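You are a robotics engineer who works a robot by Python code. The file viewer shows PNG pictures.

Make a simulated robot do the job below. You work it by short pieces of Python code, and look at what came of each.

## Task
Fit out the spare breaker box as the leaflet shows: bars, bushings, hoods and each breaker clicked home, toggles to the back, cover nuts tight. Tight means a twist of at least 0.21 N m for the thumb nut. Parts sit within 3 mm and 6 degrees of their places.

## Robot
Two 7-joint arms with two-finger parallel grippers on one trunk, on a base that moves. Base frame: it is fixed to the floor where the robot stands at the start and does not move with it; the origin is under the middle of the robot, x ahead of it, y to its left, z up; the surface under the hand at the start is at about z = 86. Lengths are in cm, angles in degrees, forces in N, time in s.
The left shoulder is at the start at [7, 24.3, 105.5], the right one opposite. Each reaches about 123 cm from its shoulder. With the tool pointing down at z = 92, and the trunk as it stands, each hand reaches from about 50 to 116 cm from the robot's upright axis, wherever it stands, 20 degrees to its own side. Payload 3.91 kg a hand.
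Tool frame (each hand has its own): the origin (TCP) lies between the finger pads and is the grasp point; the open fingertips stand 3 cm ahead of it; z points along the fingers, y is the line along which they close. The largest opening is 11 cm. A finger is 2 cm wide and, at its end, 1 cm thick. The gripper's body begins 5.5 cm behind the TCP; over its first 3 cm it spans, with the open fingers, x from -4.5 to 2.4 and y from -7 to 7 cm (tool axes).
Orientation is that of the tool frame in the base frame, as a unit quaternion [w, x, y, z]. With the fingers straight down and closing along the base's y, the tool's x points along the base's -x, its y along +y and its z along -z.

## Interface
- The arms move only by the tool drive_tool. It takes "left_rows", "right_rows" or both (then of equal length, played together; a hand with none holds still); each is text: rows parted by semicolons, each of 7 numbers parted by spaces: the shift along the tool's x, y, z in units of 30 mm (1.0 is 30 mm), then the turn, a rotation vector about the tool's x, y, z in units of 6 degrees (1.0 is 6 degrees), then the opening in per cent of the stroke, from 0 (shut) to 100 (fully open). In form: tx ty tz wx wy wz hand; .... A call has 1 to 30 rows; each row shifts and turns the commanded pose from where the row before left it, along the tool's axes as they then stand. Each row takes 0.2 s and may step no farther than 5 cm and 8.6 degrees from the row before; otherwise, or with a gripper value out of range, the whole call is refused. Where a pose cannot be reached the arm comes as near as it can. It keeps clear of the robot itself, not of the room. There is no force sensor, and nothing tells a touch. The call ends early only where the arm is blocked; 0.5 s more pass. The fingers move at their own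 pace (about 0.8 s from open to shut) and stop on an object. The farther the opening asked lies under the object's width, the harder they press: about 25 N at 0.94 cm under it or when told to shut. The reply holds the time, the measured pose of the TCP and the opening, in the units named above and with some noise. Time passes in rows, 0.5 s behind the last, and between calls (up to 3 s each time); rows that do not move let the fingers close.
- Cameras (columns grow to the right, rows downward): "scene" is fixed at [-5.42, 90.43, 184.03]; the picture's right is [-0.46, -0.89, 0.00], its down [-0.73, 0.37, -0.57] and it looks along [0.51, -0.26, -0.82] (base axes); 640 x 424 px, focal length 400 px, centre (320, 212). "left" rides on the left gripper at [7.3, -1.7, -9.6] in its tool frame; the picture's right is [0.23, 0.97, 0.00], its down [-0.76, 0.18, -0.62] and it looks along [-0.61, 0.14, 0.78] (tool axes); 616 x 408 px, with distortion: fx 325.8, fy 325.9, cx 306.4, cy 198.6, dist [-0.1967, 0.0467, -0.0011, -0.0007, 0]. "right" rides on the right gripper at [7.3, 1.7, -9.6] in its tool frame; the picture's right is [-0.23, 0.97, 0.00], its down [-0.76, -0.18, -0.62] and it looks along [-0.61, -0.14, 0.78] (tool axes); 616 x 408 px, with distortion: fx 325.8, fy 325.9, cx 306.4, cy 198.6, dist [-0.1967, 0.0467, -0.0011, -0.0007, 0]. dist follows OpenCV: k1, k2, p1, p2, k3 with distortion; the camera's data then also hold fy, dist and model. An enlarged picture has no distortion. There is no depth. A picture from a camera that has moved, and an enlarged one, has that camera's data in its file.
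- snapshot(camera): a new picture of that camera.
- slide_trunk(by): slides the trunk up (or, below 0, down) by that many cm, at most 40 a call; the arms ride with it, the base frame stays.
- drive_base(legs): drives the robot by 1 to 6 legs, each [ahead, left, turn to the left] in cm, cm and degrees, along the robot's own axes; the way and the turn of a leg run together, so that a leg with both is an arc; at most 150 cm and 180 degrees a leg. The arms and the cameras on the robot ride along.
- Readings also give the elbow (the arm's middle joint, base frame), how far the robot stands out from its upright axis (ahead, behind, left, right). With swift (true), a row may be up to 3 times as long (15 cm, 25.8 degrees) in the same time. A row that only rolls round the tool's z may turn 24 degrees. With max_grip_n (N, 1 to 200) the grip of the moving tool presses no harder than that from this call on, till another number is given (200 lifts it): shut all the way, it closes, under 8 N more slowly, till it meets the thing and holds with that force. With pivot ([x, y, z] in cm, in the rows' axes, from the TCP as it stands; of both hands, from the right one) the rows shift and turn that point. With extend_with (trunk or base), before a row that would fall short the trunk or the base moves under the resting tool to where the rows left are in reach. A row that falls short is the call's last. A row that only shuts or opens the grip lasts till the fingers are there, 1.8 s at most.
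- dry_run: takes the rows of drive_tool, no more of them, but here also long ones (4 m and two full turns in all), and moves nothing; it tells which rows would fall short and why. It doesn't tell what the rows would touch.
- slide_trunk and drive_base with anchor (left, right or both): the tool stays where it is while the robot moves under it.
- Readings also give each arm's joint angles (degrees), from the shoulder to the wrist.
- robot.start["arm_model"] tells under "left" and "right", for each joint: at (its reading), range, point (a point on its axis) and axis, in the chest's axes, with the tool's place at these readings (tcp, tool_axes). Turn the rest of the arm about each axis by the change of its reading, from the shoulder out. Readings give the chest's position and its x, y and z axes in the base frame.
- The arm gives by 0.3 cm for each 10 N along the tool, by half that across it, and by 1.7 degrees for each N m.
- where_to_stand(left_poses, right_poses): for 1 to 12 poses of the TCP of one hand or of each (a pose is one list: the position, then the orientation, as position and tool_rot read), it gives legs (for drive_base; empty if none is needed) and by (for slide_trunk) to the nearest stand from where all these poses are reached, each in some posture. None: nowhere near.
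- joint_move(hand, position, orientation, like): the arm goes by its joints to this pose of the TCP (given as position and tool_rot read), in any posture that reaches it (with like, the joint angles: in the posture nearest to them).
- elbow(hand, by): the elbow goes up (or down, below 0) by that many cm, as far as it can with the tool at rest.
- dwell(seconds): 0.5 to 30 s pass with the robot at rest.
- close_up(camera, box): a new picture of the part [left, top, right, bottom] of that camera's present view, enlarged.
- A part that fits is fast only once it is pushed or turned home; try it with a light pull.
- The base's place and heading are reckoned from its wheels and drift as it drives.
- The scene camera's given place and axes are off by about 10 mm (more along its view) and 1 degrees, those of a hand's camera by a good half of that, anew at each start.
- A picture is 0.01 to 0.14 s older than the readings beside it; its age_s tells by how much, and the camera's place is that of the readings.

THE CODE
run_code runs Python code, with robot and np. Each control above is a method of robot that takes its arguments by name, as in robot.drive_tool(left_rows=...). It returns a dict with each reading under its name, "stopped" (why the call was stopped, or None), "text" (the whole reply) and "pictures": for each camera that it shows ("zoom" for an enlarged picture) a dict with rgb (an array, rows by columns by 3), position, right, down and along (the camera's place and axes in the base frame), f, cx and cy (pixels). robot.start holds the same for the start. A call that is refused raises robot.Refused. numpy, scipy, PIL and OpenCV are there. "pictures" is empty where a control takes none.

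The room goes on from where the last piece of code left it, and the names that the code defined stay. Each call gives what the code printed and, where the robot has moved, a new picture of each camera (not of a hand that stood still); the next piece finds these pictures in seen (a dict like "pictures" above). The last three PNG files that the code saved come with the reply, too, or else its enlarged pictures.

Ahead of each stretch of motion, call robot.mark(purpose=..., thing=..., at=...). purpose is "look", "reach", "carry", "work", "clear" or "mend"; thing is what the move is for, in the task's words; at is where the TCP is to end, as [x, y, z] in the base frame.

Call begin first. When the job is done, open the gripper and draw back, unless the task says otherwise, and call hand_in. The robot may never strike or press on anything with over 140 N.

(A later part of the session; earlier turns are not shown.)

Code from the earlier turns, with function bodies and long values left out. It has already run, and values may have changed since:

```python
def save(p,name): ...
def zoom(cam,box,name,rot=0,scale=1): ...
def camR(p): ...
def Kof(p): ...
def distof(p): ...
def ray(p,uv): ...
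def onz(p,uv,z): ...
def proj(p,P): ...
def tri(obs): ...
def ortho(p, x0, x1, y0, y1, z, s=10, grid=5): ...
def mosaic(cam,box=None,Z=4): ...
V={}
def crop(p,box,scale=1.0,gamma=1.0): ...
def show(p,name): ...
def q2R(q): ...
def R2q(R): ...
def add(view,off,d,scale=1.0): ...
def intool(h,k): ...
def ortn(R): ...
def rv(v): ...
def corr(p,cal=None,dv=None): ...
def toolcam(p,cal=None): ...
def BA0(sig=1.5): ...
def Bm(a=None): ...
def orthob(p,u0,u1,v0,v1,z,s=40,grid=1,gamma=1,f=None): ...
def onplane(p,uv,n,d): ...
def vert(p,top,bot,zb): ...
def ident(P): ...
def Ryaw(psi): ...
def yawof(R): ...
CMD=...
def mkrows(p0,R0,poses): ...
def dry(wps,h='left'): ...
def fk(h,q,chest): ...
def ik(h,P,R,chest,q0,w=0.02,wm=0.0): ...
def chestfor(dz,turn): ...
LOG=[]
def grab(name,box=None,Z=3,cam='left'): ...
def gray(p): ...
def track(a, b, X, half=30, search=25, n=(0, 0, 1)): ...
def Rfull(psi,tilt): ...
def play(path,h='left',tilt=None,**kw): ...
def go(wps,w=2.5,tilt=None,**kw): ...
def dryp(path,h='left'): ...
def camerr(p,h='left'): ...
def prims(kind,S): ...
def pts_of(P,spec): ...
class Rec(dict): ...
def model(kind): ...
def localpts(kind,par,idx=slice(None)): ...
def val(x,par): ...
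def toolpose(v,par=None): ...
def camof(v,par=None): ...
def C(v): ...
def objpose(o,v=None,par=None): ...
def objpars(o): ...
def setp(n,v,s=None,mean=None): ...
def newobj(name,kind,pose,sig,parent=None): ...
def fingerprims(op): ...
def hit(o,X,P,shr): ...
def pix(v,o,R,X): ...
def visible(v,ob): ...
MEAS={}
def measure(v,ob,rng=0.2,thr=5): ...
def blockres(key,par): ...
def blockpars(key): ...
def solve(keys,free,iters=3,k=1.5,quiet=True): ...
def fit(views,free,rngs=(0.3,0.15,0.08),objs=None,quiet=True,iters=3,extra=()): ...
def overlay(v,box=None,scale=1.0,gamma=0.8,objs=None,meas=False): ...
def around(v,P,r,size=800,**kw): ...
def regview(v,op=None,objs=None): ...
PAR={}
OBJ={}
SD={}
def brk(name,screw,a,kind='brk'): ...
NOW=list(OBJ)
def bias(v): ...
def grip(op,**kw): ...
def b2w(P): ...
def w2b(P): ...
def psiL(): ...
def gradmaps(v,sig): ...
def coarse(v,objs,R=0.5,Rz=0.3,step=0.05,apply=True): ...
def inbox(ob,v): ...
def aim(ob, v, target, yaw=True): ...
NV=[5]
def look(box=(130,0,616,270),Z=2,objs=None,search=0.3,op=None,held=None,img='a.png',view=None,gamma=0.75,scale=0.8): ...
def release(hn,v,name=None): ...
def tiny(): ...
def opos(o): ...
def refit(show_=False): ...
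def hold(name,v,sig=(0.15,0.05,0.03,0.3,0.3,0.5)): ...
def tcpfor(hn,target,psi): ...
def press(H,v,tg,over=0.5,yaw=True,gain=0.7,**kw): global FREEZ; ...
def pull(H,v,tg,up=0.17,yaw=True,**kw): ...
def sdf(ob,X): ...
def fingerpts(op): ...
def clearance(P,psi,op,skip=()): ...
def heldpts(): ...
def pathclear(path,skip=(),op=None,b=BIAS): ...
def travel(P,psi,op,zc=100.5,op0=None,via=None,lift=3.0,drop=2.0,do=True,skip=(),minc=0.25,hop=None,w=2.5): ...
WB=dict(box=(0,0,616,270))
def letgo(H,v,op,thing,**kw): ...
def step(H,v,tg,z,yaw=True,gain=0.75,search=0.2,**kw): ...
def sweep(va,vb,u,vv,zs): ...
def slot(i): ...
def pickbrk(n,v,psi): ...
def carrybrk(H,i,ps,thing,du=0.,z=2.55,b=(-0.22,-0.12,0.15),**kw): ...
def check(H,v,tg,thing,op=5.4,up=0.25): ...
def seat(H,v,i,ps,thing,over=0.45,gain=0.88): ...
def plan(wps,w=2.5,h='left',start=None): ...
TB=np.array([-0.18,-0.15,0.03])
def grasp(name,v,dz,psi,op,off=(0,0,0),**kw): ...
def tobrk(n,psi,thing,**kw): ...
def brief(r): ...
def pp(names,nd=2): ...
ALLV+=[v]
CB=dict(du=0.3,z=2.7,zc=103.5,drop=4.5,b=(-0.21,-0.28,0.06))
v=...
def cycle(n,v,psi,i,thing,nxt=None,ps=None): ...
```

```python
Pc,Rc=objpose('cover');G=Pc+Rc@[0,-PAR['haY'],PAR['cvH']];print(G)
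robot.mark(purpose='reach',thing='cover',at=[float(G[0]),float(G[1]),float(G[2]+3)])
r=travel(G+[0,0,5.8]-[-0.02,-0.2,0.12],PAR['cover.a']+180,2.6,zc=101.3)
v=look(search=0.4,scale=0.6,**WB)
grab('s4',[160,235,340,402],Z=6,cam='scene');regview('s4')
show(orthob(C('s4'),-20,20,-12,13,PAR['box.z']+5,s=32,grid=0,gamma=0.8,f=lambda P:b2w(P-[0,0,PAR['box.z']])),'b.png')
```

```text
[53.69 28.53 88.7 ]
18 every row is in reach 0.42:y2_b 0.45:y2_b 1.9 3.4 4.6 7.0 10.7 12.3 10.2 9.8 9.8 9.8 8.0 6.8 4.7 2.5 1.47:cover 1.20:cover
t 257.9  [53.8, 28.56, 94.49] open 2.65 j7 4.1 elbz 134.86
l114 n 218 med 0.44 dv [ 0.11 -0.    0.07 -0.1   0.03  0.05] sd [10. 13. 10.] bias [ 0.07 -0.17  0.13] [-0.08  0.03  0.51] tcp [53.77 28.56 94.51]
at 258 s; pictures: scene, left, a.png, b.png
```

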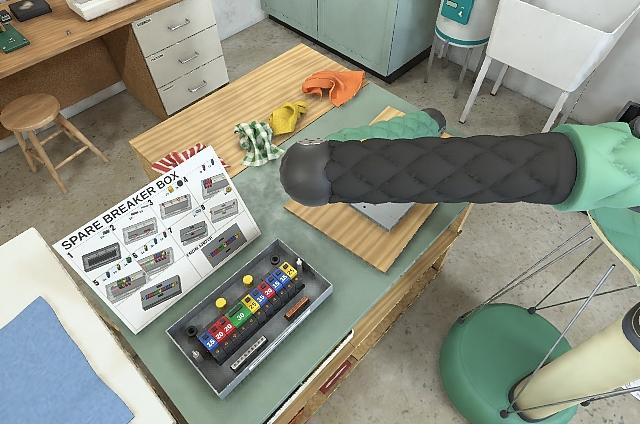

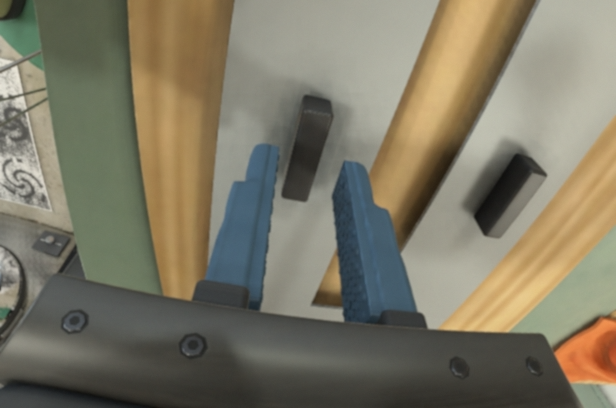

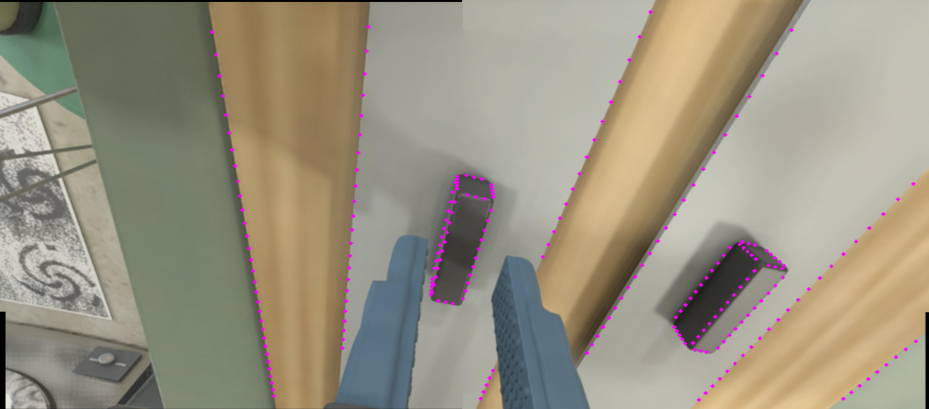

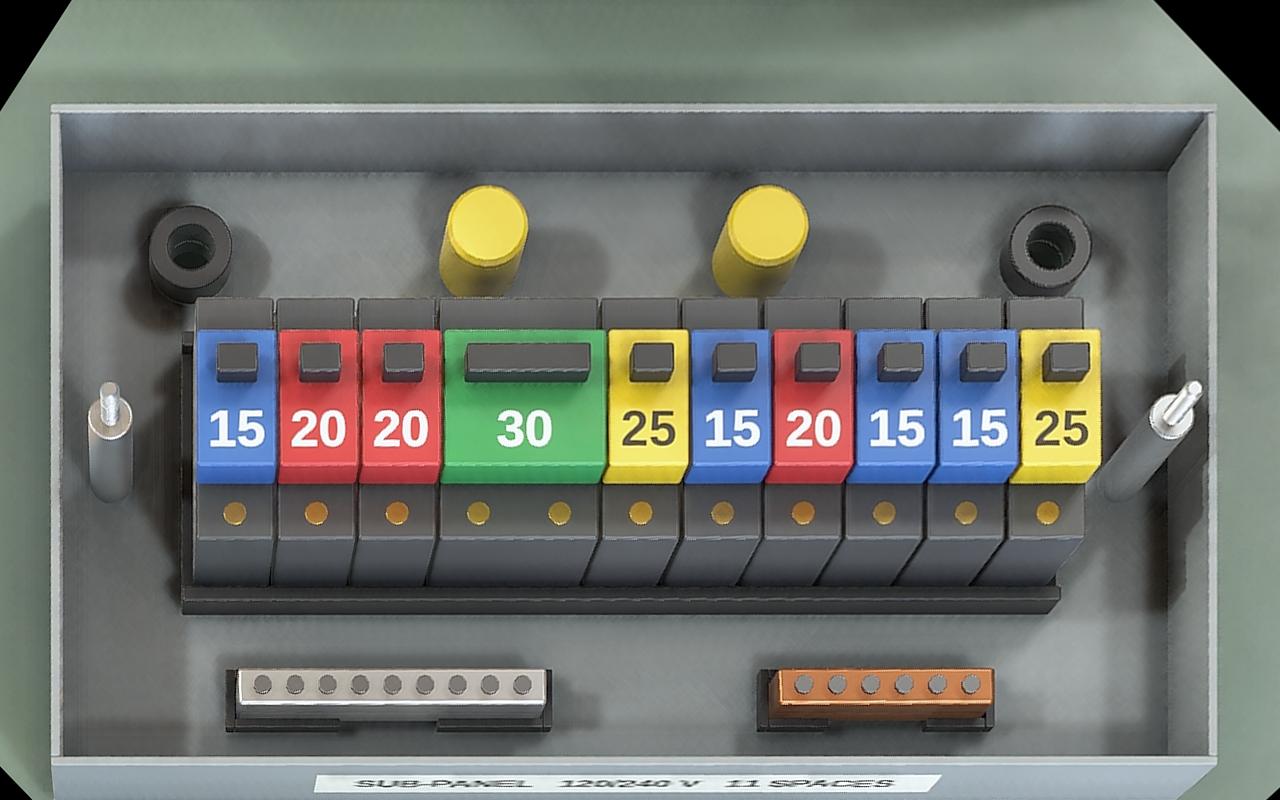

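```python
V['s4']['objs']=[o for o in NOW if o=='box' or o.endswith('_b')]
fit(['s4'],lambda n:'_b.' in n,(0.1,0.06));ALLV+=[v,'s4'];refit()
Pc,Rc=objpose('cover');off=Rc@[0,-PAR['haY'],0]
r=grasp('cover',v,PAR['cvH']+3.07,PAR['cover.a']+180,2.6,off=off)
v=look(objs=[o for o in NOW if o!='cover'],img=None,search=0,**WB)
fit([v],lambda n:n.startswith(v+'.'),(0.2,0.1,0.06));print(toolpose(v)[0]-Pc-off,bias(v))
H=hold('cover',v,sig=(0.15,0.15,0.05,0.5,0.5,1.0));vg=v
robot.mark(purpose='carry',thing='cover',at=[float(x) for x in b2w([0,-6.1,8.3])])
c=CMD['left'];r=go([(c['p']+[0,0,3.5],c['psi'],0,1.0)],w=2)
p=grab('l200',[0,0,616,270],2);v='l200';regview(v);show(overlay(v,None,0.6),'a.png')
```

```text
n 42072 med 0.34 npar 650
t 259.1  [53.78, 28.52, 91.85] open 2.65 j7 4.1 elbz 134.07
t 259.8  [53.73, 28.47, 91.84] open 1.38 j7 4.1 elbz 133.91
l115 n 26 med 0.16 dv [-0.02 -0.01  0.01  0.03  0.02  0.05] sd [64. 94. 86.] bias [ 0.03 -0.22  0.08] [-0.16  0.01  0.31] tcp [53.72 28.47 91.76]
[ 0.07 -0.06  4.56] (array([ 0.05, -0.22,  0.04]), array([-0.23,  0.14,  0.28]))
grasp offset [ 0.09 -6.08 -4.54] ry -0.16
cover_h53.x=0.09 cover_h53.y=-6.07 cover_h53.z=-4.52 cover_h53.rx=-0.09 cover_h53.ry=-0.12 cover_h53.a=179.98
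t 261.5  [53.9, 28.42, 95.36] open 1.38 j7 3.6 elbz 135.32
at 261 s; pictures: scene, left, a.png
```

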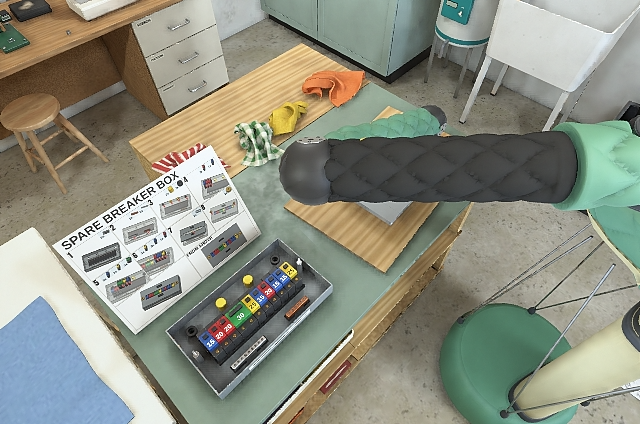

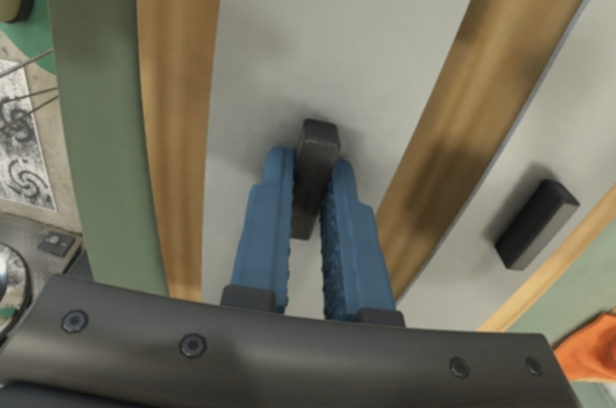

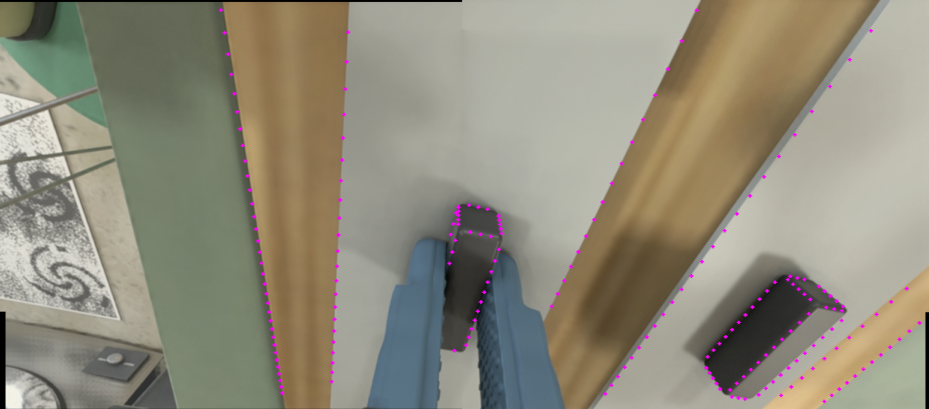

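```python
_pr=prims
def prims(kind,S):
    if kind!='cover2': return _pr(kind,S)
    B=lambda x0,x1,y0,y1,z0,z1,use='':('box',[x0,x1,y0,y1,z0,z1],use)
    Re=lambda x0,x1,y0,y1,z:('rect',[x0,x1,y0,y1,z,z],'t')
    L=S['cvL']/2;W=S['cvW']/2;H=S['cvH'];l=S['wiL']/2;w=S['wiW']/2;t=S['cvt']
    P=[Re(-L,L,-W,W,H),Re(-L,L,-W,W,0),Re(-l,l,-w,w,H),Re(-l,l,-w,w,H-t)]
    P+=[B(-L,L,w,W,H-t,H),B(-L,L,-W,-w,H-t,H),B(l,L,-W,W,H-t,H),B(-L,-l,-W,W,H-t,H),B(-L,L,W-.25,W,0,H),B(-L,L,-W,-W+.25,0,H),B(L-.25,L,-W,W,0,H),B(-L,-L+.25,-W,W,0,H)]
    return P+[('circ',[s*S['cvhx'],0,S['cvhr'],H,H],'t') for s in(-1,1)]+[B(-S['haL']/2,S['haL']/2,s*S['haY']-S['haW']/2,s*S['haY']+S['haW']/2,H,H+S['haH'],'tvb') for s in(-1,1)]
setp('cvt',0.25,0.1)
OBJ[H]['kind']='cover2'
for k in [k for k in MEAS if k[1]==H]: MEAS.pop(k)
for k,s in(('rx',3),('ry',2),('z',0.4),('y',0.3)): setp(H+'.'+k,PAR[H+'.'+k],s)
fit([v],lambda n:n.startswith(H+'.') or n=='cvt',(0.35,0.2,0.1,0.06),objs=[H],quiet=False);pp(objpars(H)+['cvt']);print([round(SD[k],3) for k in objpars(H)])
print(inbox(H,v));camerr(V[v])
show(overlay(v,[400,0,1540,680],0.9),'a.png')
```

```text
n 185 med 1.09 npar 7
n 180 med 0.74 npar 7
n 163 med 0.13 npar 7
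n 167 med 0.14 npar 7
cover_h53.x=0.10 cover_h53.y=-6.06 cover_h53.z=-4.55 cover_h53.rx=0.25 cover_h53.ry=-0.09 cover_h53.a=180.02 cvt=0.30
[np.float64(0.012), np.float64(0.007), np.float64(0.011), np.float64(0.082), np.float64(0.121), np.float64(0.067)]
(array([61.26,  1.69,  3.5 ]), np.float64(2.8197466846008687), array([-0.65,  0.02]))
cam-derived err [ 0.09 -0.12  0.14] rot err [-0.18  0.35  0.35]
at 261 s; pictures: a.png
```

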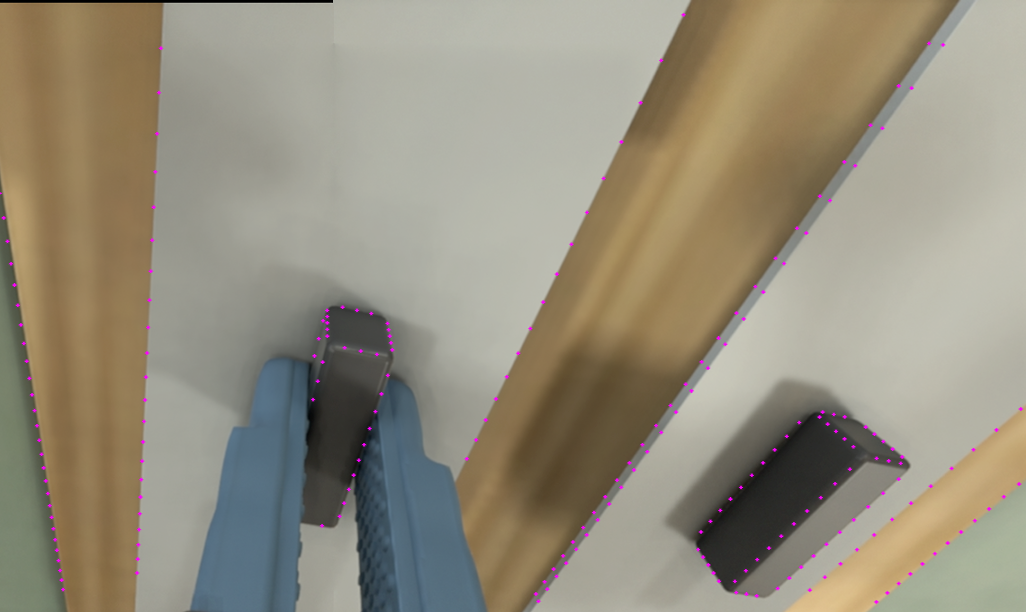

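```python
Rb=objpose('box')[1];TILT=Rb[:,0]*0.5
P=tcpfor(H,[0,0,6.7],psiL())-np.array([-0.17,-0.27,0.05]);c=CMD['left'];p0=c['p']
ZC=102.5
path=plan([(np.r_[p0[:2],99.5],c['psi'],0,2.5),(np.r_[p0[:2]+[-1,3],ZC],c['psi'],0,3),(np.r_[P[:2],ZC],psiL(),0,3.6),(P+[0,0,1.5],psiL(),0,1.8),(P,psiL(),0,1.0)],w=3)
print(len(path),dryp(path),[('%.1f'%d) for d,o in pathclear(path,op=1.4)])
r=play(path,tilt=TILT)
NV[0]=200
v=look(held=H,search=0.5,scale=0.7,**WB);aim(H,v,[0,0,3.73])
```

```text
26 every row is in reach ['99.0', '99.0', '99.0', '99.0', '99.0', '99.0', '99.0', '99.0', '8.9', '5.9', '4.0', '3.8', '5.1', '5.3', '5.0', '5.0', '5.0', '5.0', '4.8', '4.7', '3.5', '3.0', '2.1', '1.5', '1.4', '1.3']
t 267.1  [31.83, 86.11, 98.65] open 1.38 j7 -79.6 elbz 139.39
cover_h53.x=0.10 cover_h53.y=-6.05 cover_h53.z=-4.57 cover_h53.rx=0.40 cover_h53.ry=-0.06 cover_h53.a=180.09
l201 n 469 med 0.37 dv [ 0.09  0.07 -0.01  0.05 -0.12  0.4 ] sd [15. 11. 18.] bias [-0.34 -0.29 -0.  ] [ 0.3  -0.01  0.53] tcp [31.92 86.18 98.43]
part in box [-0.12 -0.12  6.69] yaw err 0.61 tilt [0.2  0.34] to go [ 0.12  0.12 -2.96]
at 267 s; pictures: scene, left, a.png
```

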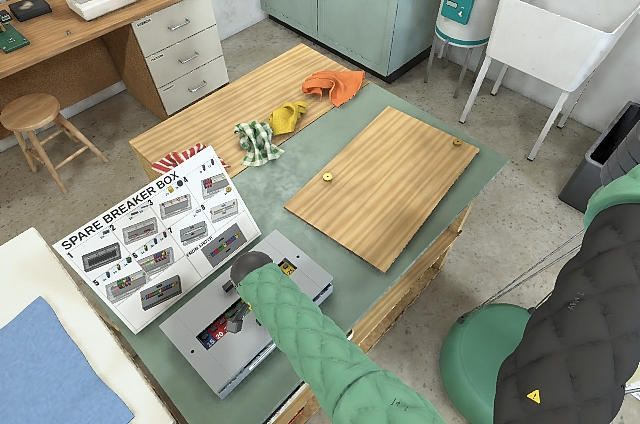

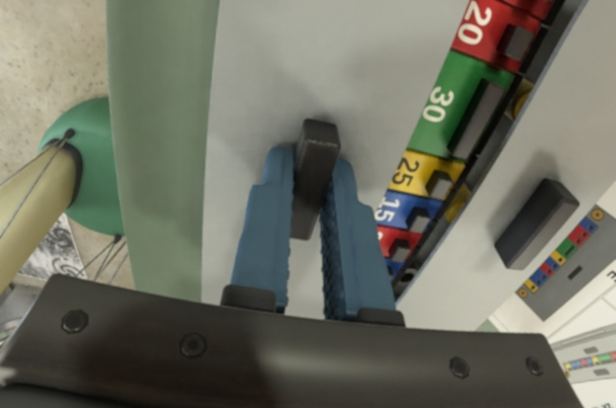

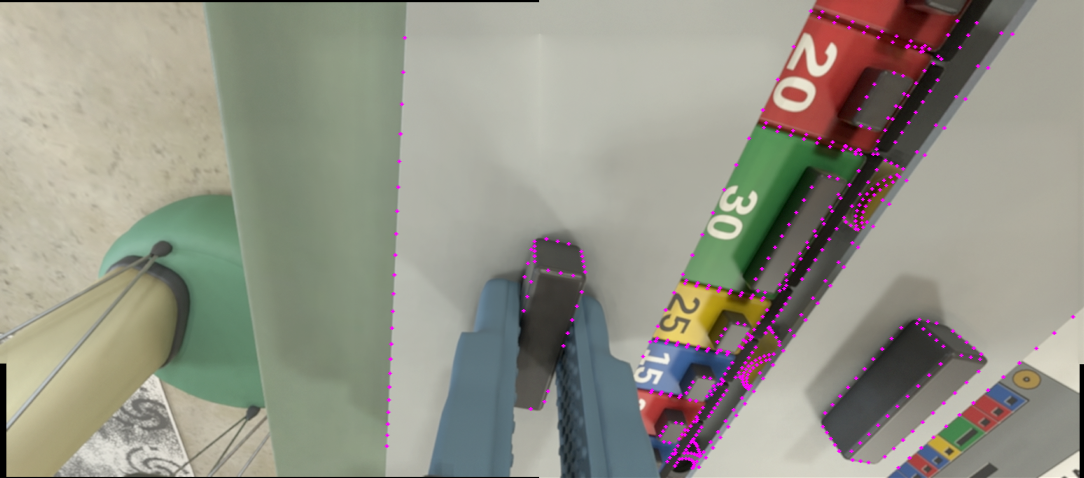

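```python
SL=dict(b1=1,r1=2,r3=3,gr=4.5,y1=6,b2=7,r2=8,b4=9,b3=10,y2=11)
for n,i in SL.items():
    print(n,'%.3f %.3f %.3f %.2f'%(PAR[n+'_b.x']-slot(i)[0],PAR[n+'_b.y'],PAR[n+'_b.z'],PAR[n+'_b.a']),end=' | ')
    setp(n+'_b.a',0,0.03);setp(n+'_b.y',-0.005,0.004)
print()
NS=[10]
def covfit(v,img=True,arm=None):
    NS[0]+=1;s='s%d'%NS[0];grab(s,[150,220,345,410],Z=6,cam='scene')
    P,a,tl=inbox(H,v);cn='cov%d'%NS[0]
    newobj(cn,'cover2',[P[0],P[1],P[2],tl[0],tl[1],a],[.3,.3,.3,1,1,1],'box')
    objs=[o for o in NOW if o=='box' or o.endswith('_b')]+[cn]
    regview(s,objs=objs);V[s]['mask']=arm if arm is not None else ARM
    v2=v+'x';V[v2]=dict(V[v]);V[v2]['objs']=objs
    for i in range(6): setp(v2+'.%d'%i,PAR[v+'.%d'%i],0.15,0)
    fit([s,v2],lambda n:n.startswith(cn+'.') or n.startswith(v2+'.'),(0.2,0.1,0.06),quiet=False)
    pp(objpars(cn),3);print('sd',[round(SD[k],3) for k in objpars(cn)[:6]],'dv',np.array([PAR[v2+'.%d'%i] for i in range(6)]))
    Pc,Rc=objpose(cn)
    for sg in(-1,1): print('hole',sg,(w2b(Pc+Rc@[sg*PAR['cvhx'],0,PAR['cvH']-0.3])-[sg*PAR['pou'],0,7.07]).round(3))
    if img: show(np.hstack([around(s,Pc+Rc@[sg*15.8,0,PAR['cvH']],3.5,400,gamma=1)[:399,:399] for sg in(-1,1)]),'b.png')
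    return cn,s,v2
ARM=[[(470,220),(560,170),(720,200),(860,400),(1170,700),(1170,1140),(980,1140),(740,780),(520,700),(430,680),(430,380)]]
cn,s,v2=covfit(v);show(overlay(s,None,0.7,1),'a.png')
```

```text
b1 -0.005 -0.013 0.783 -0.07 | r1 -0.000 -0.014 0.777 0.25 | r3 0.007 -0.012 0.772 -0.05 | gr 0.010 -0.007 0.767 -0.04 | y1 0.004 -0.010 0.772 0.05 | b2 0.010 -0.008 0.770 0.37 | r2 0.009 -0.006 0.769 -0.12 | b4 0.005 -0.007 0.770 -0.06 | b3 0.008 -0.009 0.763 0.23 | y2 0.007 -0.013 0.774 0.33 | 
n 788 med 0.52 npar 12
n 758 med 0.45 npar 12
n 738 med 0.43 npar 12
cov11.x=-0.108 cov11.y=-0.136 cov11.z=6.698 cov11.rx=0.113 cov11.ry=0.535 cov11.a=0.839
sd [np.float64(0.005), np.float64(0.009), np.float64(0.015), np.float64(0.076), np.float64(0.074), np.float64(0.035)] dv [ 0.09  0.04 -0.    0.13 -0.09  0.54]
hole -1 [-0.12 -0.38  1.03]
hole 1 [-0.07  0.1   0.72]
at 267 s; pictures: b.png, a.png
```

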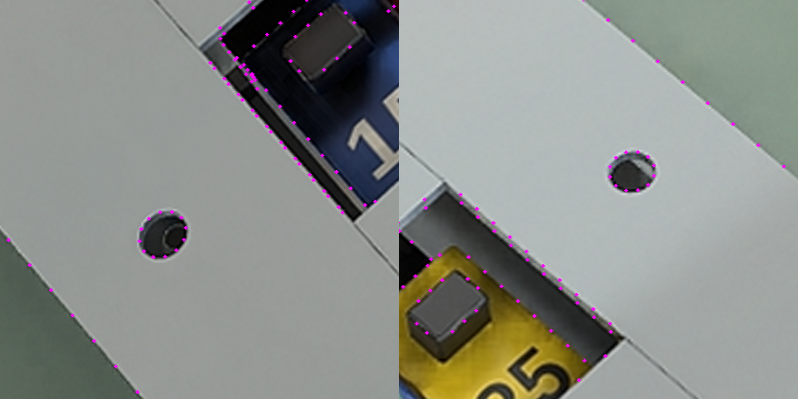

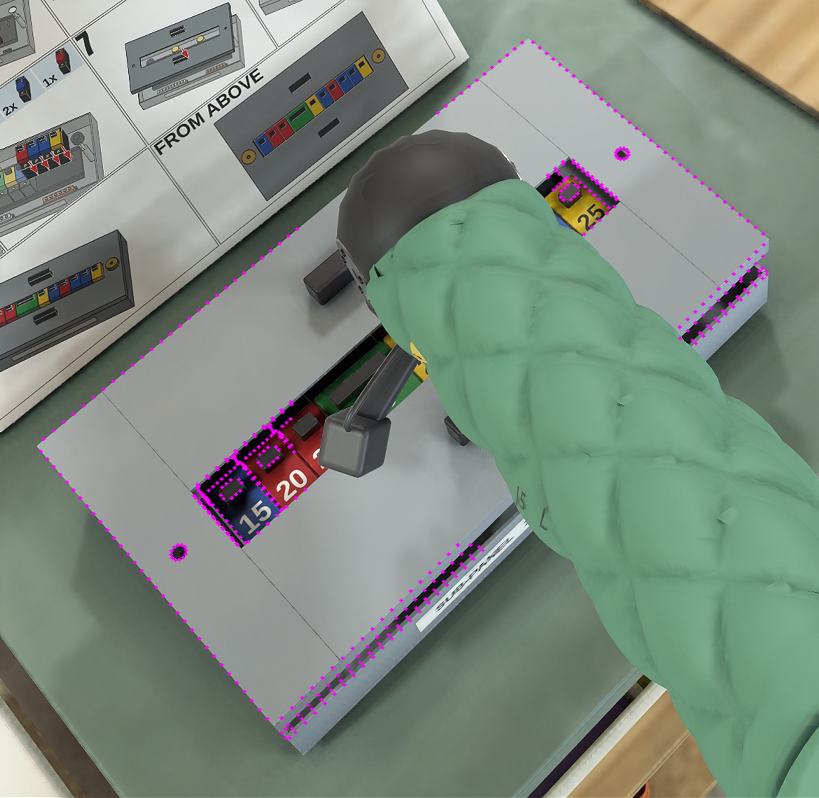

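```python
r=robot.dwell(seconds=0.7);brief(r);LOG[-1]['cmd']=dict(CMD['left'])
v=look(held=H,search=0.2,img=None,**WB);aim(H,v,[0,0,3.73])
cn,s,v2=covfit(v)
```

```text
t 267.8  [31.88, 86.13, 98.65] open 1.38 j7 -79.5 elbz 139.05
cover_h53.x=0.10 cover_h53.y=-6.05 cover_h53.z=-4.57 cover_h53.rx=0.39 cover_h53.ry=-0.05 cover_h53.a=180.08
l202 n 459 med 0.34 dv [ 0.05 -0.03  0.02  0.06 -0.08  0.  ] sd [15. 11. 17.] bias [-0.33 -0.38  0.02] [0.31 0.02 0.22] tcp [31.93 86.09 98.46]
part in box [-0.   -0.14  6.72] yaw err 0.30 tilt [0.19 0.35] to go [ 0.    0.14 -2.99]
n 784 med 0.53 npar 12
n 753 med 0.44 npar 12
n 735 med 0.41 npar 12
cov12.x=0.004 cov12.y=-0.153 cov12.z=6.712 cov12.rx=0.077 cov12.ry=0.497 cov12.a=0.375
sd [np.float64(0.005), np.float64(0.009), np.float64(0.015), np.float64(0.077), np.float64(0.074), np.float64(0.035)] dv [ 0.05 -0.04  0.02  0.11 -0.03  0.03]
hole -1 [-0.01 -0.26  1.03]
hole 1 [ 0.04 -0.05  0.74]
at 268 s; pictures: scene, b.png
```

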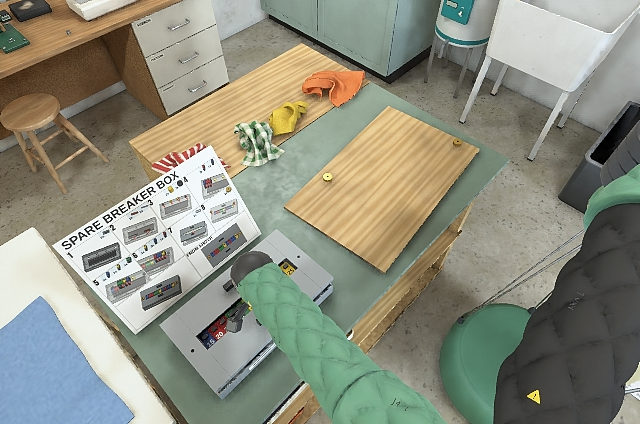

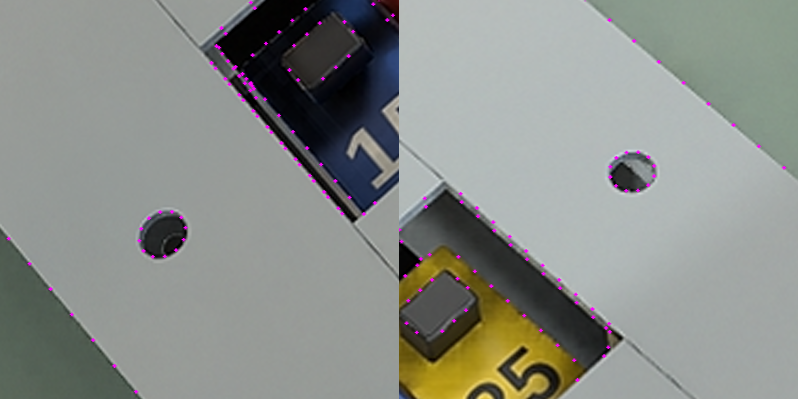

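```python
def covmove(cn,v2,z,gp=0.85,gr=0.8,gt=0.6,rows=4,rest=3,wps=None):
    x=[PAR[k] for k in objpars(cn)[:6]];Pc,Rc=objpose(cn);Pt,Rt=toolpose(v2);Rb=objpose('box')[1]
    w=Rb@np.array([-gt*x[3],-gt*x[4],0]);da=-gr*x[5];D=rv(w)@rv([0,0,da])
    Pd=b2w([x[0]*(1-gp),x[1]*(1-gp)-0.005,z]);dP=Pd+D@(Pt-Pc)-Pt;c=CMD['left'];print('dP',dP,'da',da,'w',w)
    path=plan([(c['p']+dP,c['psi']+da,0,1,rows)],w=2);n=len(path)
    path=np.vstack([path]+[path[-1:]]*rest)
    return play(path,tilt=c['tilt']+w)
r=covmove(cn,v2,6.05,rows=3)
v=look(held=H,search=0.2,img=None,**WB);aim(H,v,[0,0,3.73])
cn,s,v2=covfit(v)
```

```text
dP [ 0.1   0.1  -0.66] da -0.30001325319940597 w [-0.3  -0.05  0.  ]
t 269.5  [32.1, 86.26, 97.96] open 1.38 j7 -79.9 elbz 139.08
cover_h53.x=0.10 cover_h53.y=-6.05 cover_h53.z=-4.57 cover_h53.rx=0.41 cover_h53.ry=-0.06 cover_h53.a=180.08
l203 n 440 med 0.37 dv [-0.09 -0.03 -0.14  0.1   0.03 -0.08] sd [14. 11. 16.] bias [-0.18 -0.33  0.04] [0.11 0.31 0.55] tcp [32.17 86.24 97.82]
part in box [-0.03  0.1   6.04] yaw err 0.33 tilt [-0.21 -0.03] to go [ 0.03 -0.1  -2.31]
n 753 med 0.54 npar 12
n 731 med 0.49 npar 12
n 708 med 0.46 npar 12
cov13.x=-0.026 cov13.y=0.088 cov13.z=6.037 cov13.rx=-0.341 cov13.ry=0.126 cov13.a=0.390
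sd [np.float64(0.006), np.float64(0.009), np.float64(0.015), np.float64(0.079), np.float64(0.075), np.float64(0.036)] dv [-0.09 -0.04 -0.13  0.16  0.13 -0.05]
hole -1 [-0.05 -0.02  0.25]
hole 1 [0.   0.21 0.18]
at 270 s; pictures: scene, left, b.png
```

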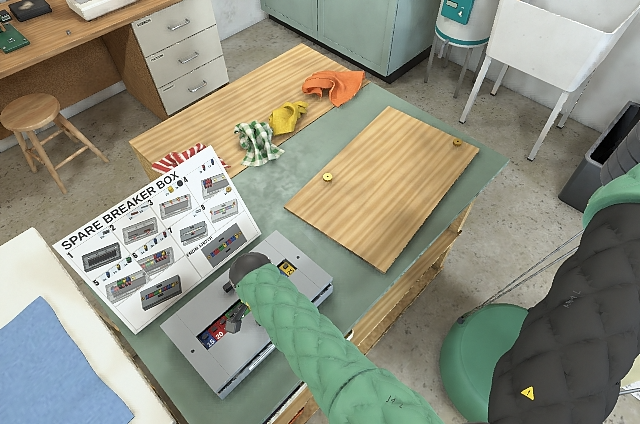

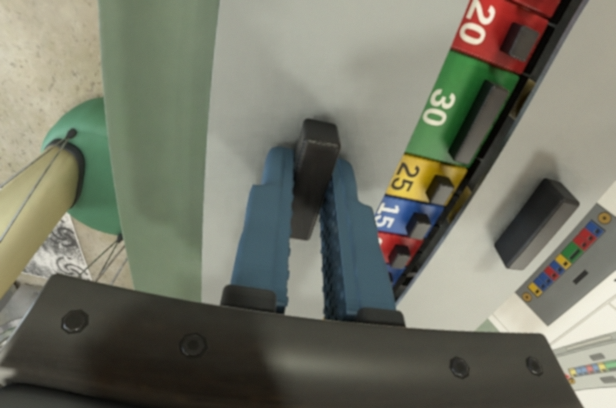

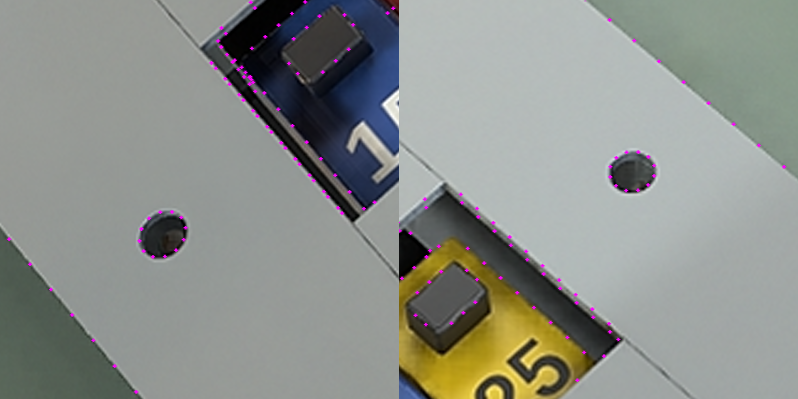

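```python
r=covmove(cn,v2,5.95,gp=0.8,gr=0.9,gt=0.0,rows=2)
v=look(held=H,search=0.2,img=None,**WB);aim(H,v,[0,0,3.73])
cn,s,v2=covfit(v)
```

```text
dP [-0.08 -0.01 -0.09] da -0.35072110298134734 w [0. 0. 0.]
t 271.0  [31.98, 86.27, 97.87] open 1.38 j7 -80.4 elbz 139.02
cover_h53.x=0.10 cover_h53.y=-6.05 cover_h53.z=-4.57 cover_h53.rx=0.41 cover_h53.ry=-0.06 cover_h53.a=180.08
l204 n 423 med 0.35 dv [ 0.01 -0.03 -0.08  0.1  -0.    0.01] sd [15. 11. 17.] bias [-0.29 -0.4   0.12] [0.06 0.26 0.36] tcp [32.   86.17 97.81]
part in box [ 0.04 -0.09  6.03] yaw err -0.22 tilt [-0.18 -0.09] to go [-0.04  0.09 -2.3 ]
n 738 med 0.44 npar 12
n 717 med 0.43 npar 12
n 695 med 0.41 npar 12
cov14.x=0.052 cov14.y=-0.099 cov14.z=6.023 cov14.rx=-0.279 cov14.ry=0.062 cov14.a=-0.131
sd [np.float64(0.005), np.float64(0.009), np.float64(0.014), np.float64(0.079), np.float64(0.076), np.float64(0.036)] dv [ 0.01 -0.04 -0.07  0.16  0.08  0.06]
hole -1 [ 0.03 -0.06  0.22]
hole 1 [ 0.08 -0.13  0.18]
at 271 s; pictures: scene, b.png
```

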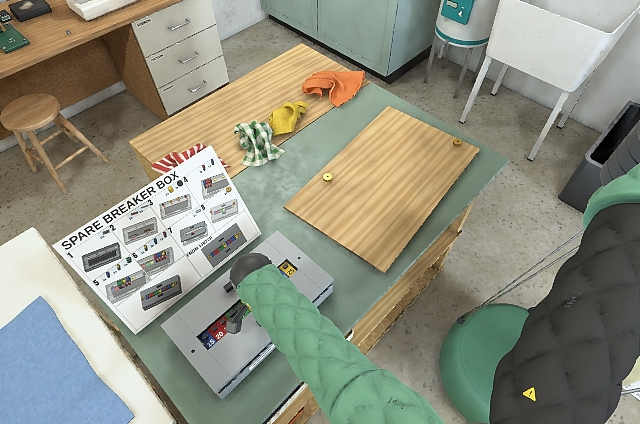

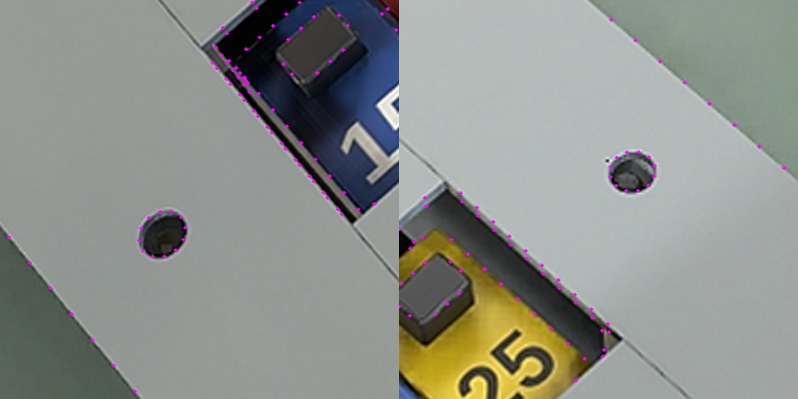

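```python
r=covmove(cn,v2,5.35,gp=0.5,gr=0.4,gt=0.0,rows=4,rest=1)
v=look(held=H,search=0.2,img=None,**WB);aim(H,v,[0,0,3.73])
cn,s,v2=covfit(v)
```

```text
dP [ 0.04  0.03 -0.67] da 0.05248708497217787 w [0. 0. 0.]
t 272.5  [32.06, 86.21, 97.1] open 1.38 j7 -80.4 elbz 139.08
cover_h53.x=0.10 cover_h53.y=-6.05 cover_h53.z=-4.58 cover_h53.rx=0.40 cover_h53.ry=-0.05 cover_h53.a=180.08
l205 n 357 med 0.26 dv [ 0.04 -0.01 -0.05  0.05  0.03 -0.02] sd [15. 11. 17.] bias [-0.26 -0.33  0.02] [0.04 0.34 0.36] tcp [32.06 86.27 97.04]
part in box [-0.04  0.    5.25] yaw err -0.16 tilt [-0.25 -0.09] to go [ 0.04 -0.   -1.51]
n 653 med 0.44 npar 12
n 634 med 0.38 npar 12
n 620 med 0.35 npar 12
cov15.x=-0.029 cov15.y=-0.011 cov15.z=5.237 cov15.rx=-0.396 cov15.ry=0.047 cov15.a=-0.141
sd [np.float64(0.005), np.float64(0.009), np.float64(0.014), np.float64(0.086), np.float64(0.078), np.float64(0.037)] dv [ 0.04 -0.01 -0.04  0.1   0.19 -0.01]
hole -1 [-0.05  0.04 -0.57]
hole 1 [-0.   -0.04 -0.6 ]
at 273 s; pictures: scene, left, b.png
```

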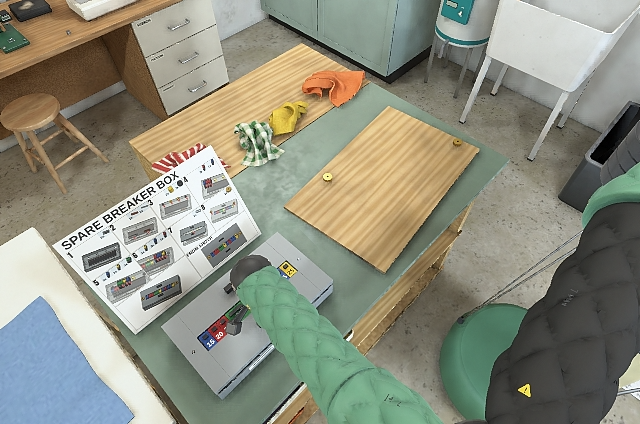

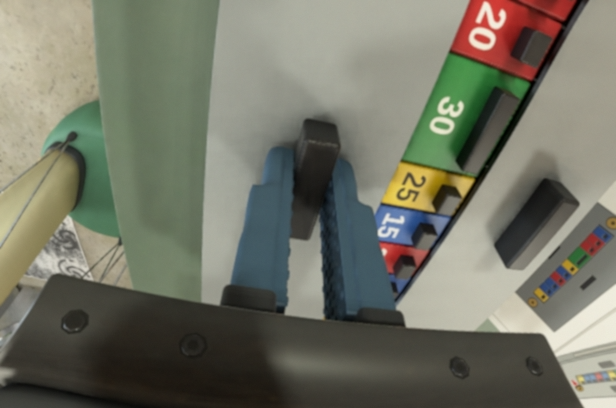

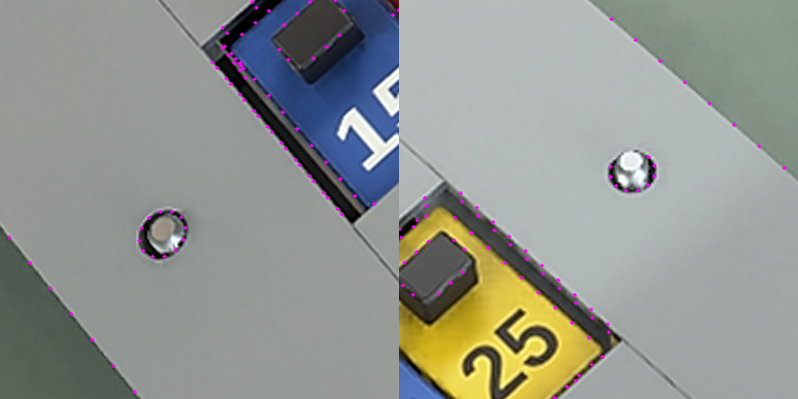

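```python
r=covmove(cn,v2,3.75-0.3,gp=0.5,gr=0.3,gt=0.6,rows=4,rest=0)
v=look(held=H,search=0.2,img=None,**WB);aim(H,v,[0,0,3.73])
cn,s,v2=covfit(v)
```

```text
dP [-0.01 -0.02 -1.81] da 0.042423324882501376 w [ 0.05 -0.23  0.  ]
t 274.0  [31.97, 86.19, 95.51] open 1.38 j7 -80.2 elbz 138.93
cover_h53.x=0.10 cover_h53.y=-6.05 cover_h53.z=-4.57 cover_h53.rx=0.46 cover_h53.ry=-0.03 cover_h53.a=180.07
l206 n 293 med 0.41 dv [ 0.07 -0.02 -0.04  0.05  0.03 -0.03] sd [13.  9. 15.] bias [-0.32 -0.35  0.32] [ 0.3  -0.04  0.28] tcp [31.99 86.22 95.52]
part in box [-0.01 -0.03  3.81] yaw err -0.21 tilt [ 0.36 -0.02] to go [ 0.01  0.03 -0.07]
n 523 med 0.51 npar 12
n 500 med 0.45 npar 12
n 485 med 0.44 npar 12
cov16.x=-0.011 cov16.y=-0.047 cov16.z=3.793 cov16.rx=0.237 cov16.ry=0.160 cov16.a=-0.122
sd [np.float64(0.006), np.float64(0.01), np.float64(0.015), np.float64(0.094), np.float64(0.086), np.float64(0.042)] dv [ 0.07 -0.04 -0.02  0.11  0.23  0.02]
hole -1 [-0.03 -0.02 -1.98]
hole 1 [ 0.02 -0.09 -2.08]
at 274 s; pictures: scene, left, b.png
```

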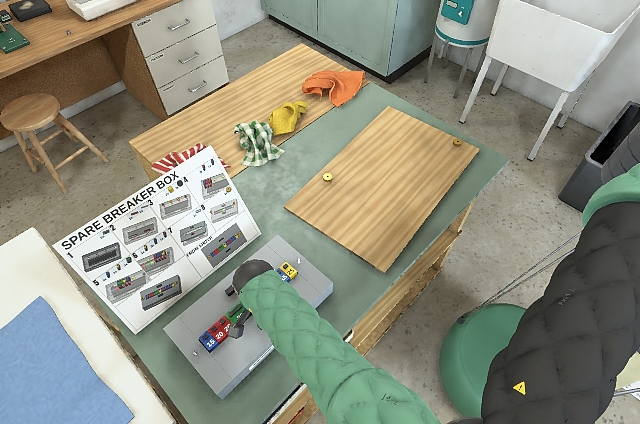

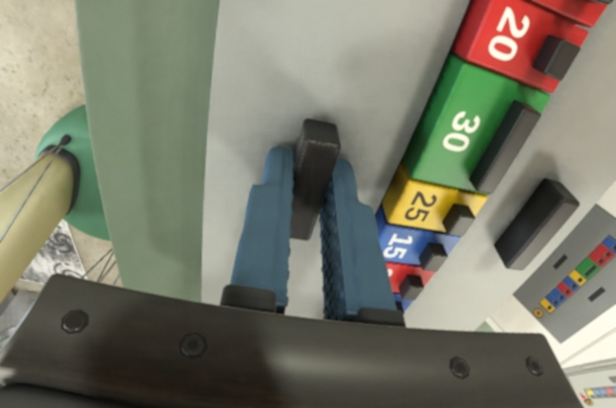

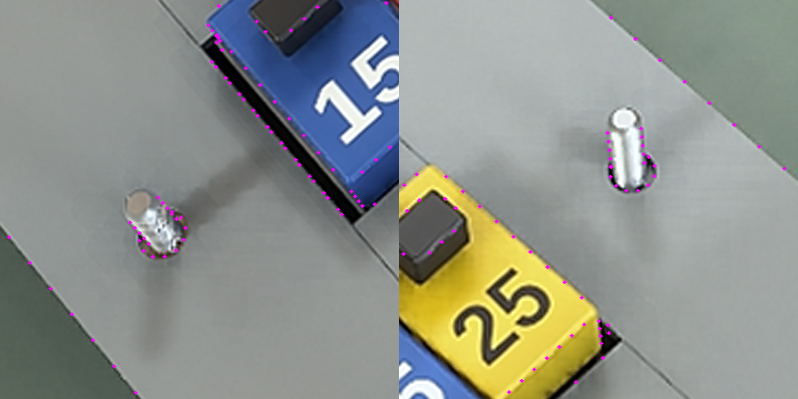

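```python
robot.mark(purpose='clear',thing='cover',at=[32.0,86.2,102.0])
grip(2.6)
x=[PAR[k] for k in objpars(cn)[:6]]
newobj('cover_b','cover2',[x[0],x[1],x[2],0,0,x[5]],[.1,.1,.1,0,0,.5],'box');NOW[NOW.index(H)]='cover_b'
G=opos('nutA');robot.mark(purpose='reach',thing='thumb nut',at=[float(G[0]),float(G[1]),float(G[2]+3.9)])
c=CMD['left'];P=G+[0,0,6.0]-TB;p0=c['p']
path=plan([(p0+[0,0,3],c['psi'],2.6,2.5),(p0+[0.3,-0.3,6],c['psi'],2.6),(np.r_[P[:2]-[0.3,-0.3],99.5],265,4.0),(P+[0,0,2],265,4.0,3.5),(P,265,4.0,1.6)])
print(len(path),dryp(path),[('%.1f'%d) for d,o in pathclear(path)])
r=play(path,tilt=np.zeros(3))
v=look(search=0.4,scale=0.5,**WB)
grab('s20',[150,220,345,410],Z=6,cam='scene');regview('s20',objs=[o for o in NOW if o=='box' or o.endswith('_b')])
fit(['s20'],lambda n:n.startswith('cover_b.'),(0.15,0.08,0.06));pp(objpars('cover_b'),3)
p=robot.close_up(camera='left',box=[255,110,358,178])['pictures']['zoom'];show(p,'b.png')
```

```text
t 274.6  [31.99, 86.27, 95.67] open 2.59 j7 -80.2 elbz 138.72
26 every row is in reach ['0.0', '0.3', '1.2', '3.0', '3.8', '3.6', '3.5', '3.4', '3.3', '3.4', '4.0', '5.2', '6.5', '7.4', '8.7', '10.3', '12.2', '10.9', '9.3', '8.3', '8.1', '7.1', '5.2', '3.1', '2.0', '1.7']
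t 280.1  [69.24, 50.7, 93.32] open 3.99 j7 121.8 elbz 137.7
l207 n 94 med 0.25 dv [-0.2   0.02  0.09  0.    0.09  0.  ] sd [11. 22. 33.] bias [-0.04  0.05  0.22] [0.02 0.17 0.43] tcp [69.14 50.73 93.36]
cover_b.x=-0.014 cover_b.y=-0.074 cover_b.z=3.701 cover_b.a=-0.027
at 280 s; pictures: scene, left, a.png, b.png
```

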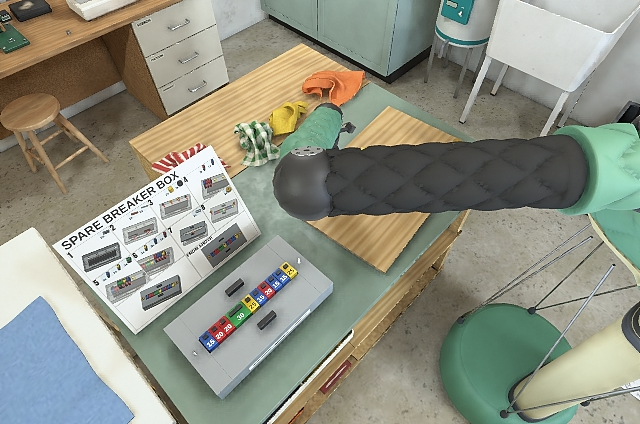

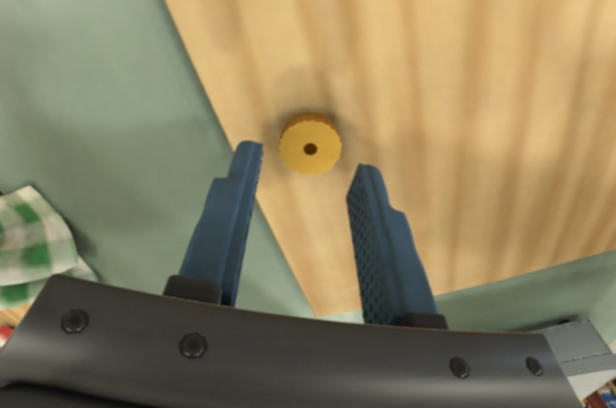

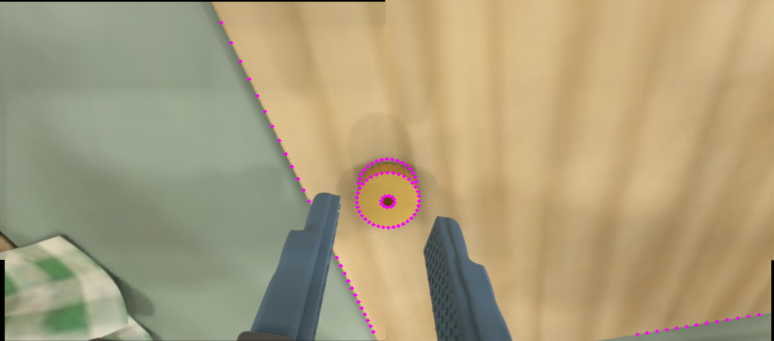

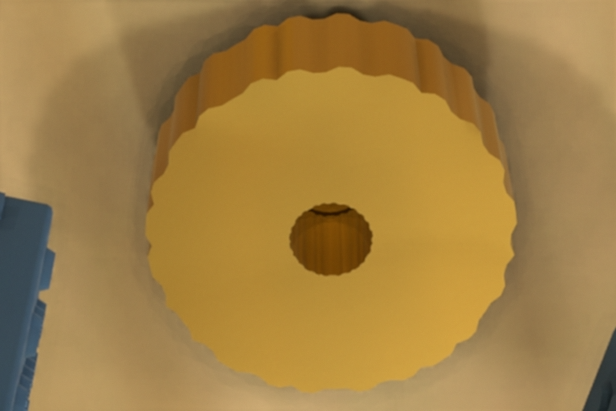

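```python
_pr2=prims
def prims(kind,S):
    if kind!='nut2': return _pr2(kind,S)
    return [('cyl',[0,0,S['nr'],S['nb'],S['nh']],'tb'),('circ',[0,0,S['nri'],S['nh'],S['nh']],'t')]
setp('nb',0.3,0.2)
for n in('nutA','nutB'):
    OBJ[n]['kind']='nut2'
    for k in [k for k in MEAS if k[1]==n]: MEAS.pop(k)
ALLV+=[v,'s20']
for rng in(0.15,0.07):
    for vv in ALLV:
        for n in('nutA','nutB'):
            if n in V[vv]['objs']: measure(vv,n,rng)
    refit()
pp(['nr','nb','nh','nri','pou','poH','cvH','bh','ch']+objpars('cover_b')+objpars('nutA')+objpars('nutB'),3)
r=grasp('nutA',v,3.87,265,4.0)
v=look(objs=[o for o in NOW if o!='nutA'],img=None,search=0,**WB)
H=hold('nutA',v,sig=(0.15,0.05,0.06,0.3,0.3,0));setp(H+'.a',0,0.01)
show(around(v,objpose(H,v)[0]+[0,0,1.0],2.6,500,gamma=1),'a.png')
```

```text
n 43177 med 0.33 npar 662
n 43180 med 0.33 npar 662
nr=1.481 nb=0.520 nh=1.510 nri=0.319 pou=16.582 poH=5.021 cvH=1.549 bh=4.161 ch=1.486 cover_b.x=-0.016 cover_b.y=-0.073 cover_b.z=3.702 cover_b.a=-0.031 nutA.x=69.003 nutA.y=50.527 ztray=87.164 nutB.x=62.666 nutB.y=3.494 ztray=87.164
t 281.2  [69.11, 50.42, 91.03] open 3.99 j7 122.2 elbz 136.68
t 281.8  [69.08, 50.47, 91.06] open 2.89 j7 122.0 elbz 136.68
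l208 n 17 med 0.05 dv [ 0.03  0.02  0.02  0.   -0.   -0.01] sd [59. 93. 90.] bias [-0.11  0.02  0.17] [-0.16  0.08  0.61] tcp [68.97 50.55 91.05]
grasp offset [ 0.01  0.04 -3.88] ry 0.16
nutA_h61.x=0.01 nutA_h61.y=0.01 nutA_h61.z=-3.86 nutA_h61.rx=0.01 nutA_h61.ry=0.17
at 282 s; pictures: scene, left, a.png
```

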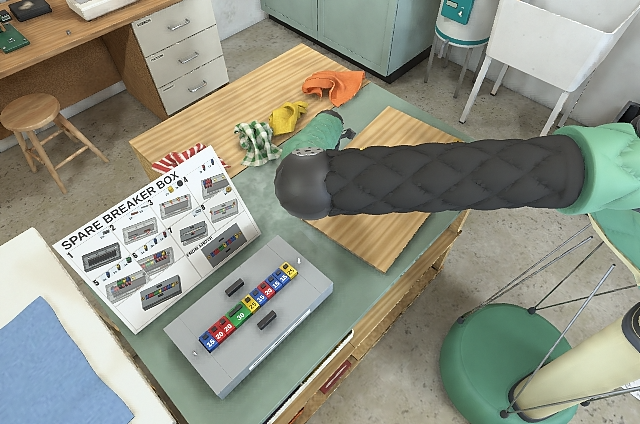

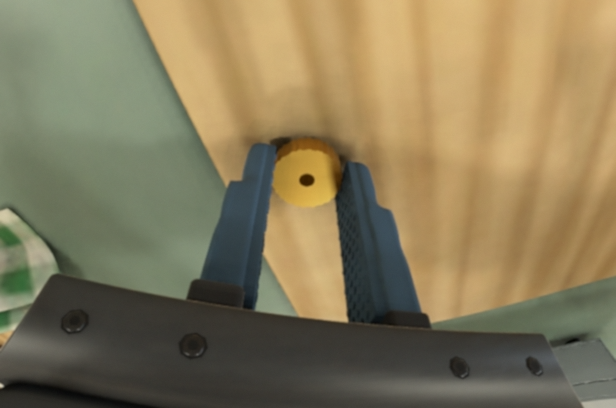

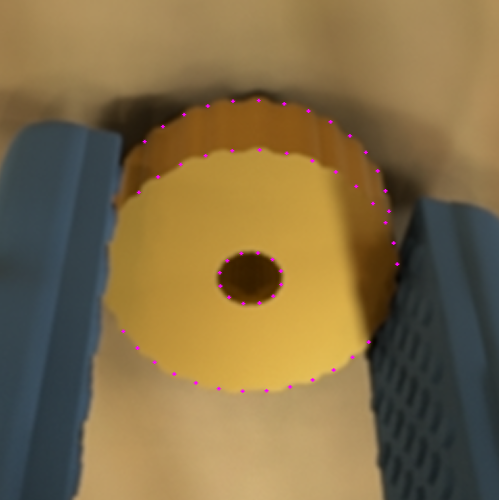

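```python
PSN=325.
def carrynut(H,sg,b):
    tg=[sg*PAR['pou'],0,7.07];P=tcpfor(H,[tg[0],0,7.65],PSN)
    robot.mark(purpose='carry',thing='thumb nut',at=[float(x) for x in tcpfor(H,[tg[0],0,5.3],PSN)])
    r=travel(P-np.array(b),PSN,0,zc=102,lift=3,drop=1.8,hop=2.9,minc=0.2)
    v=look(held=H,search=0.5,scale=0.7,**WB);aim(H,v,tg,False);return v,tg
v,tg=carrynut(H,1,(-0.28,-0.2,0.12))
```

```text
15 every row is in reach 99.0 99.0 99.0 99.0 99.0 21.3 17.8 14.4 11.4 8.7 5.4 3.7 2.6 1.8 1.5
t 285.3  [43.13, 72.6, 98.88] open 2.89 j7 156.8 elbz 138.22
nutA_h61.x=-0.01 nutA_h61.y=0.01 nutA_h61.z=-3.88 nutA_h61.rx=0.02 nutA_h61.ry=0.15
l209 n 369 med 0.61 dv [-0.01 -0.05 -0.08  0.11  0.06  0.01] sd [12. 10. 10.] bias [-0.38 -0.21  0.17] [0.01 0.21 0.29] tcp [43.08 72.58 98.79]
part in box [16.54 -0.12  7.68] yaw err 0.00 tilt [-0.27  0.21] to go [ 0.04  0.12 -0.61]
at 285 s; pictures: scene, left, a.png
```

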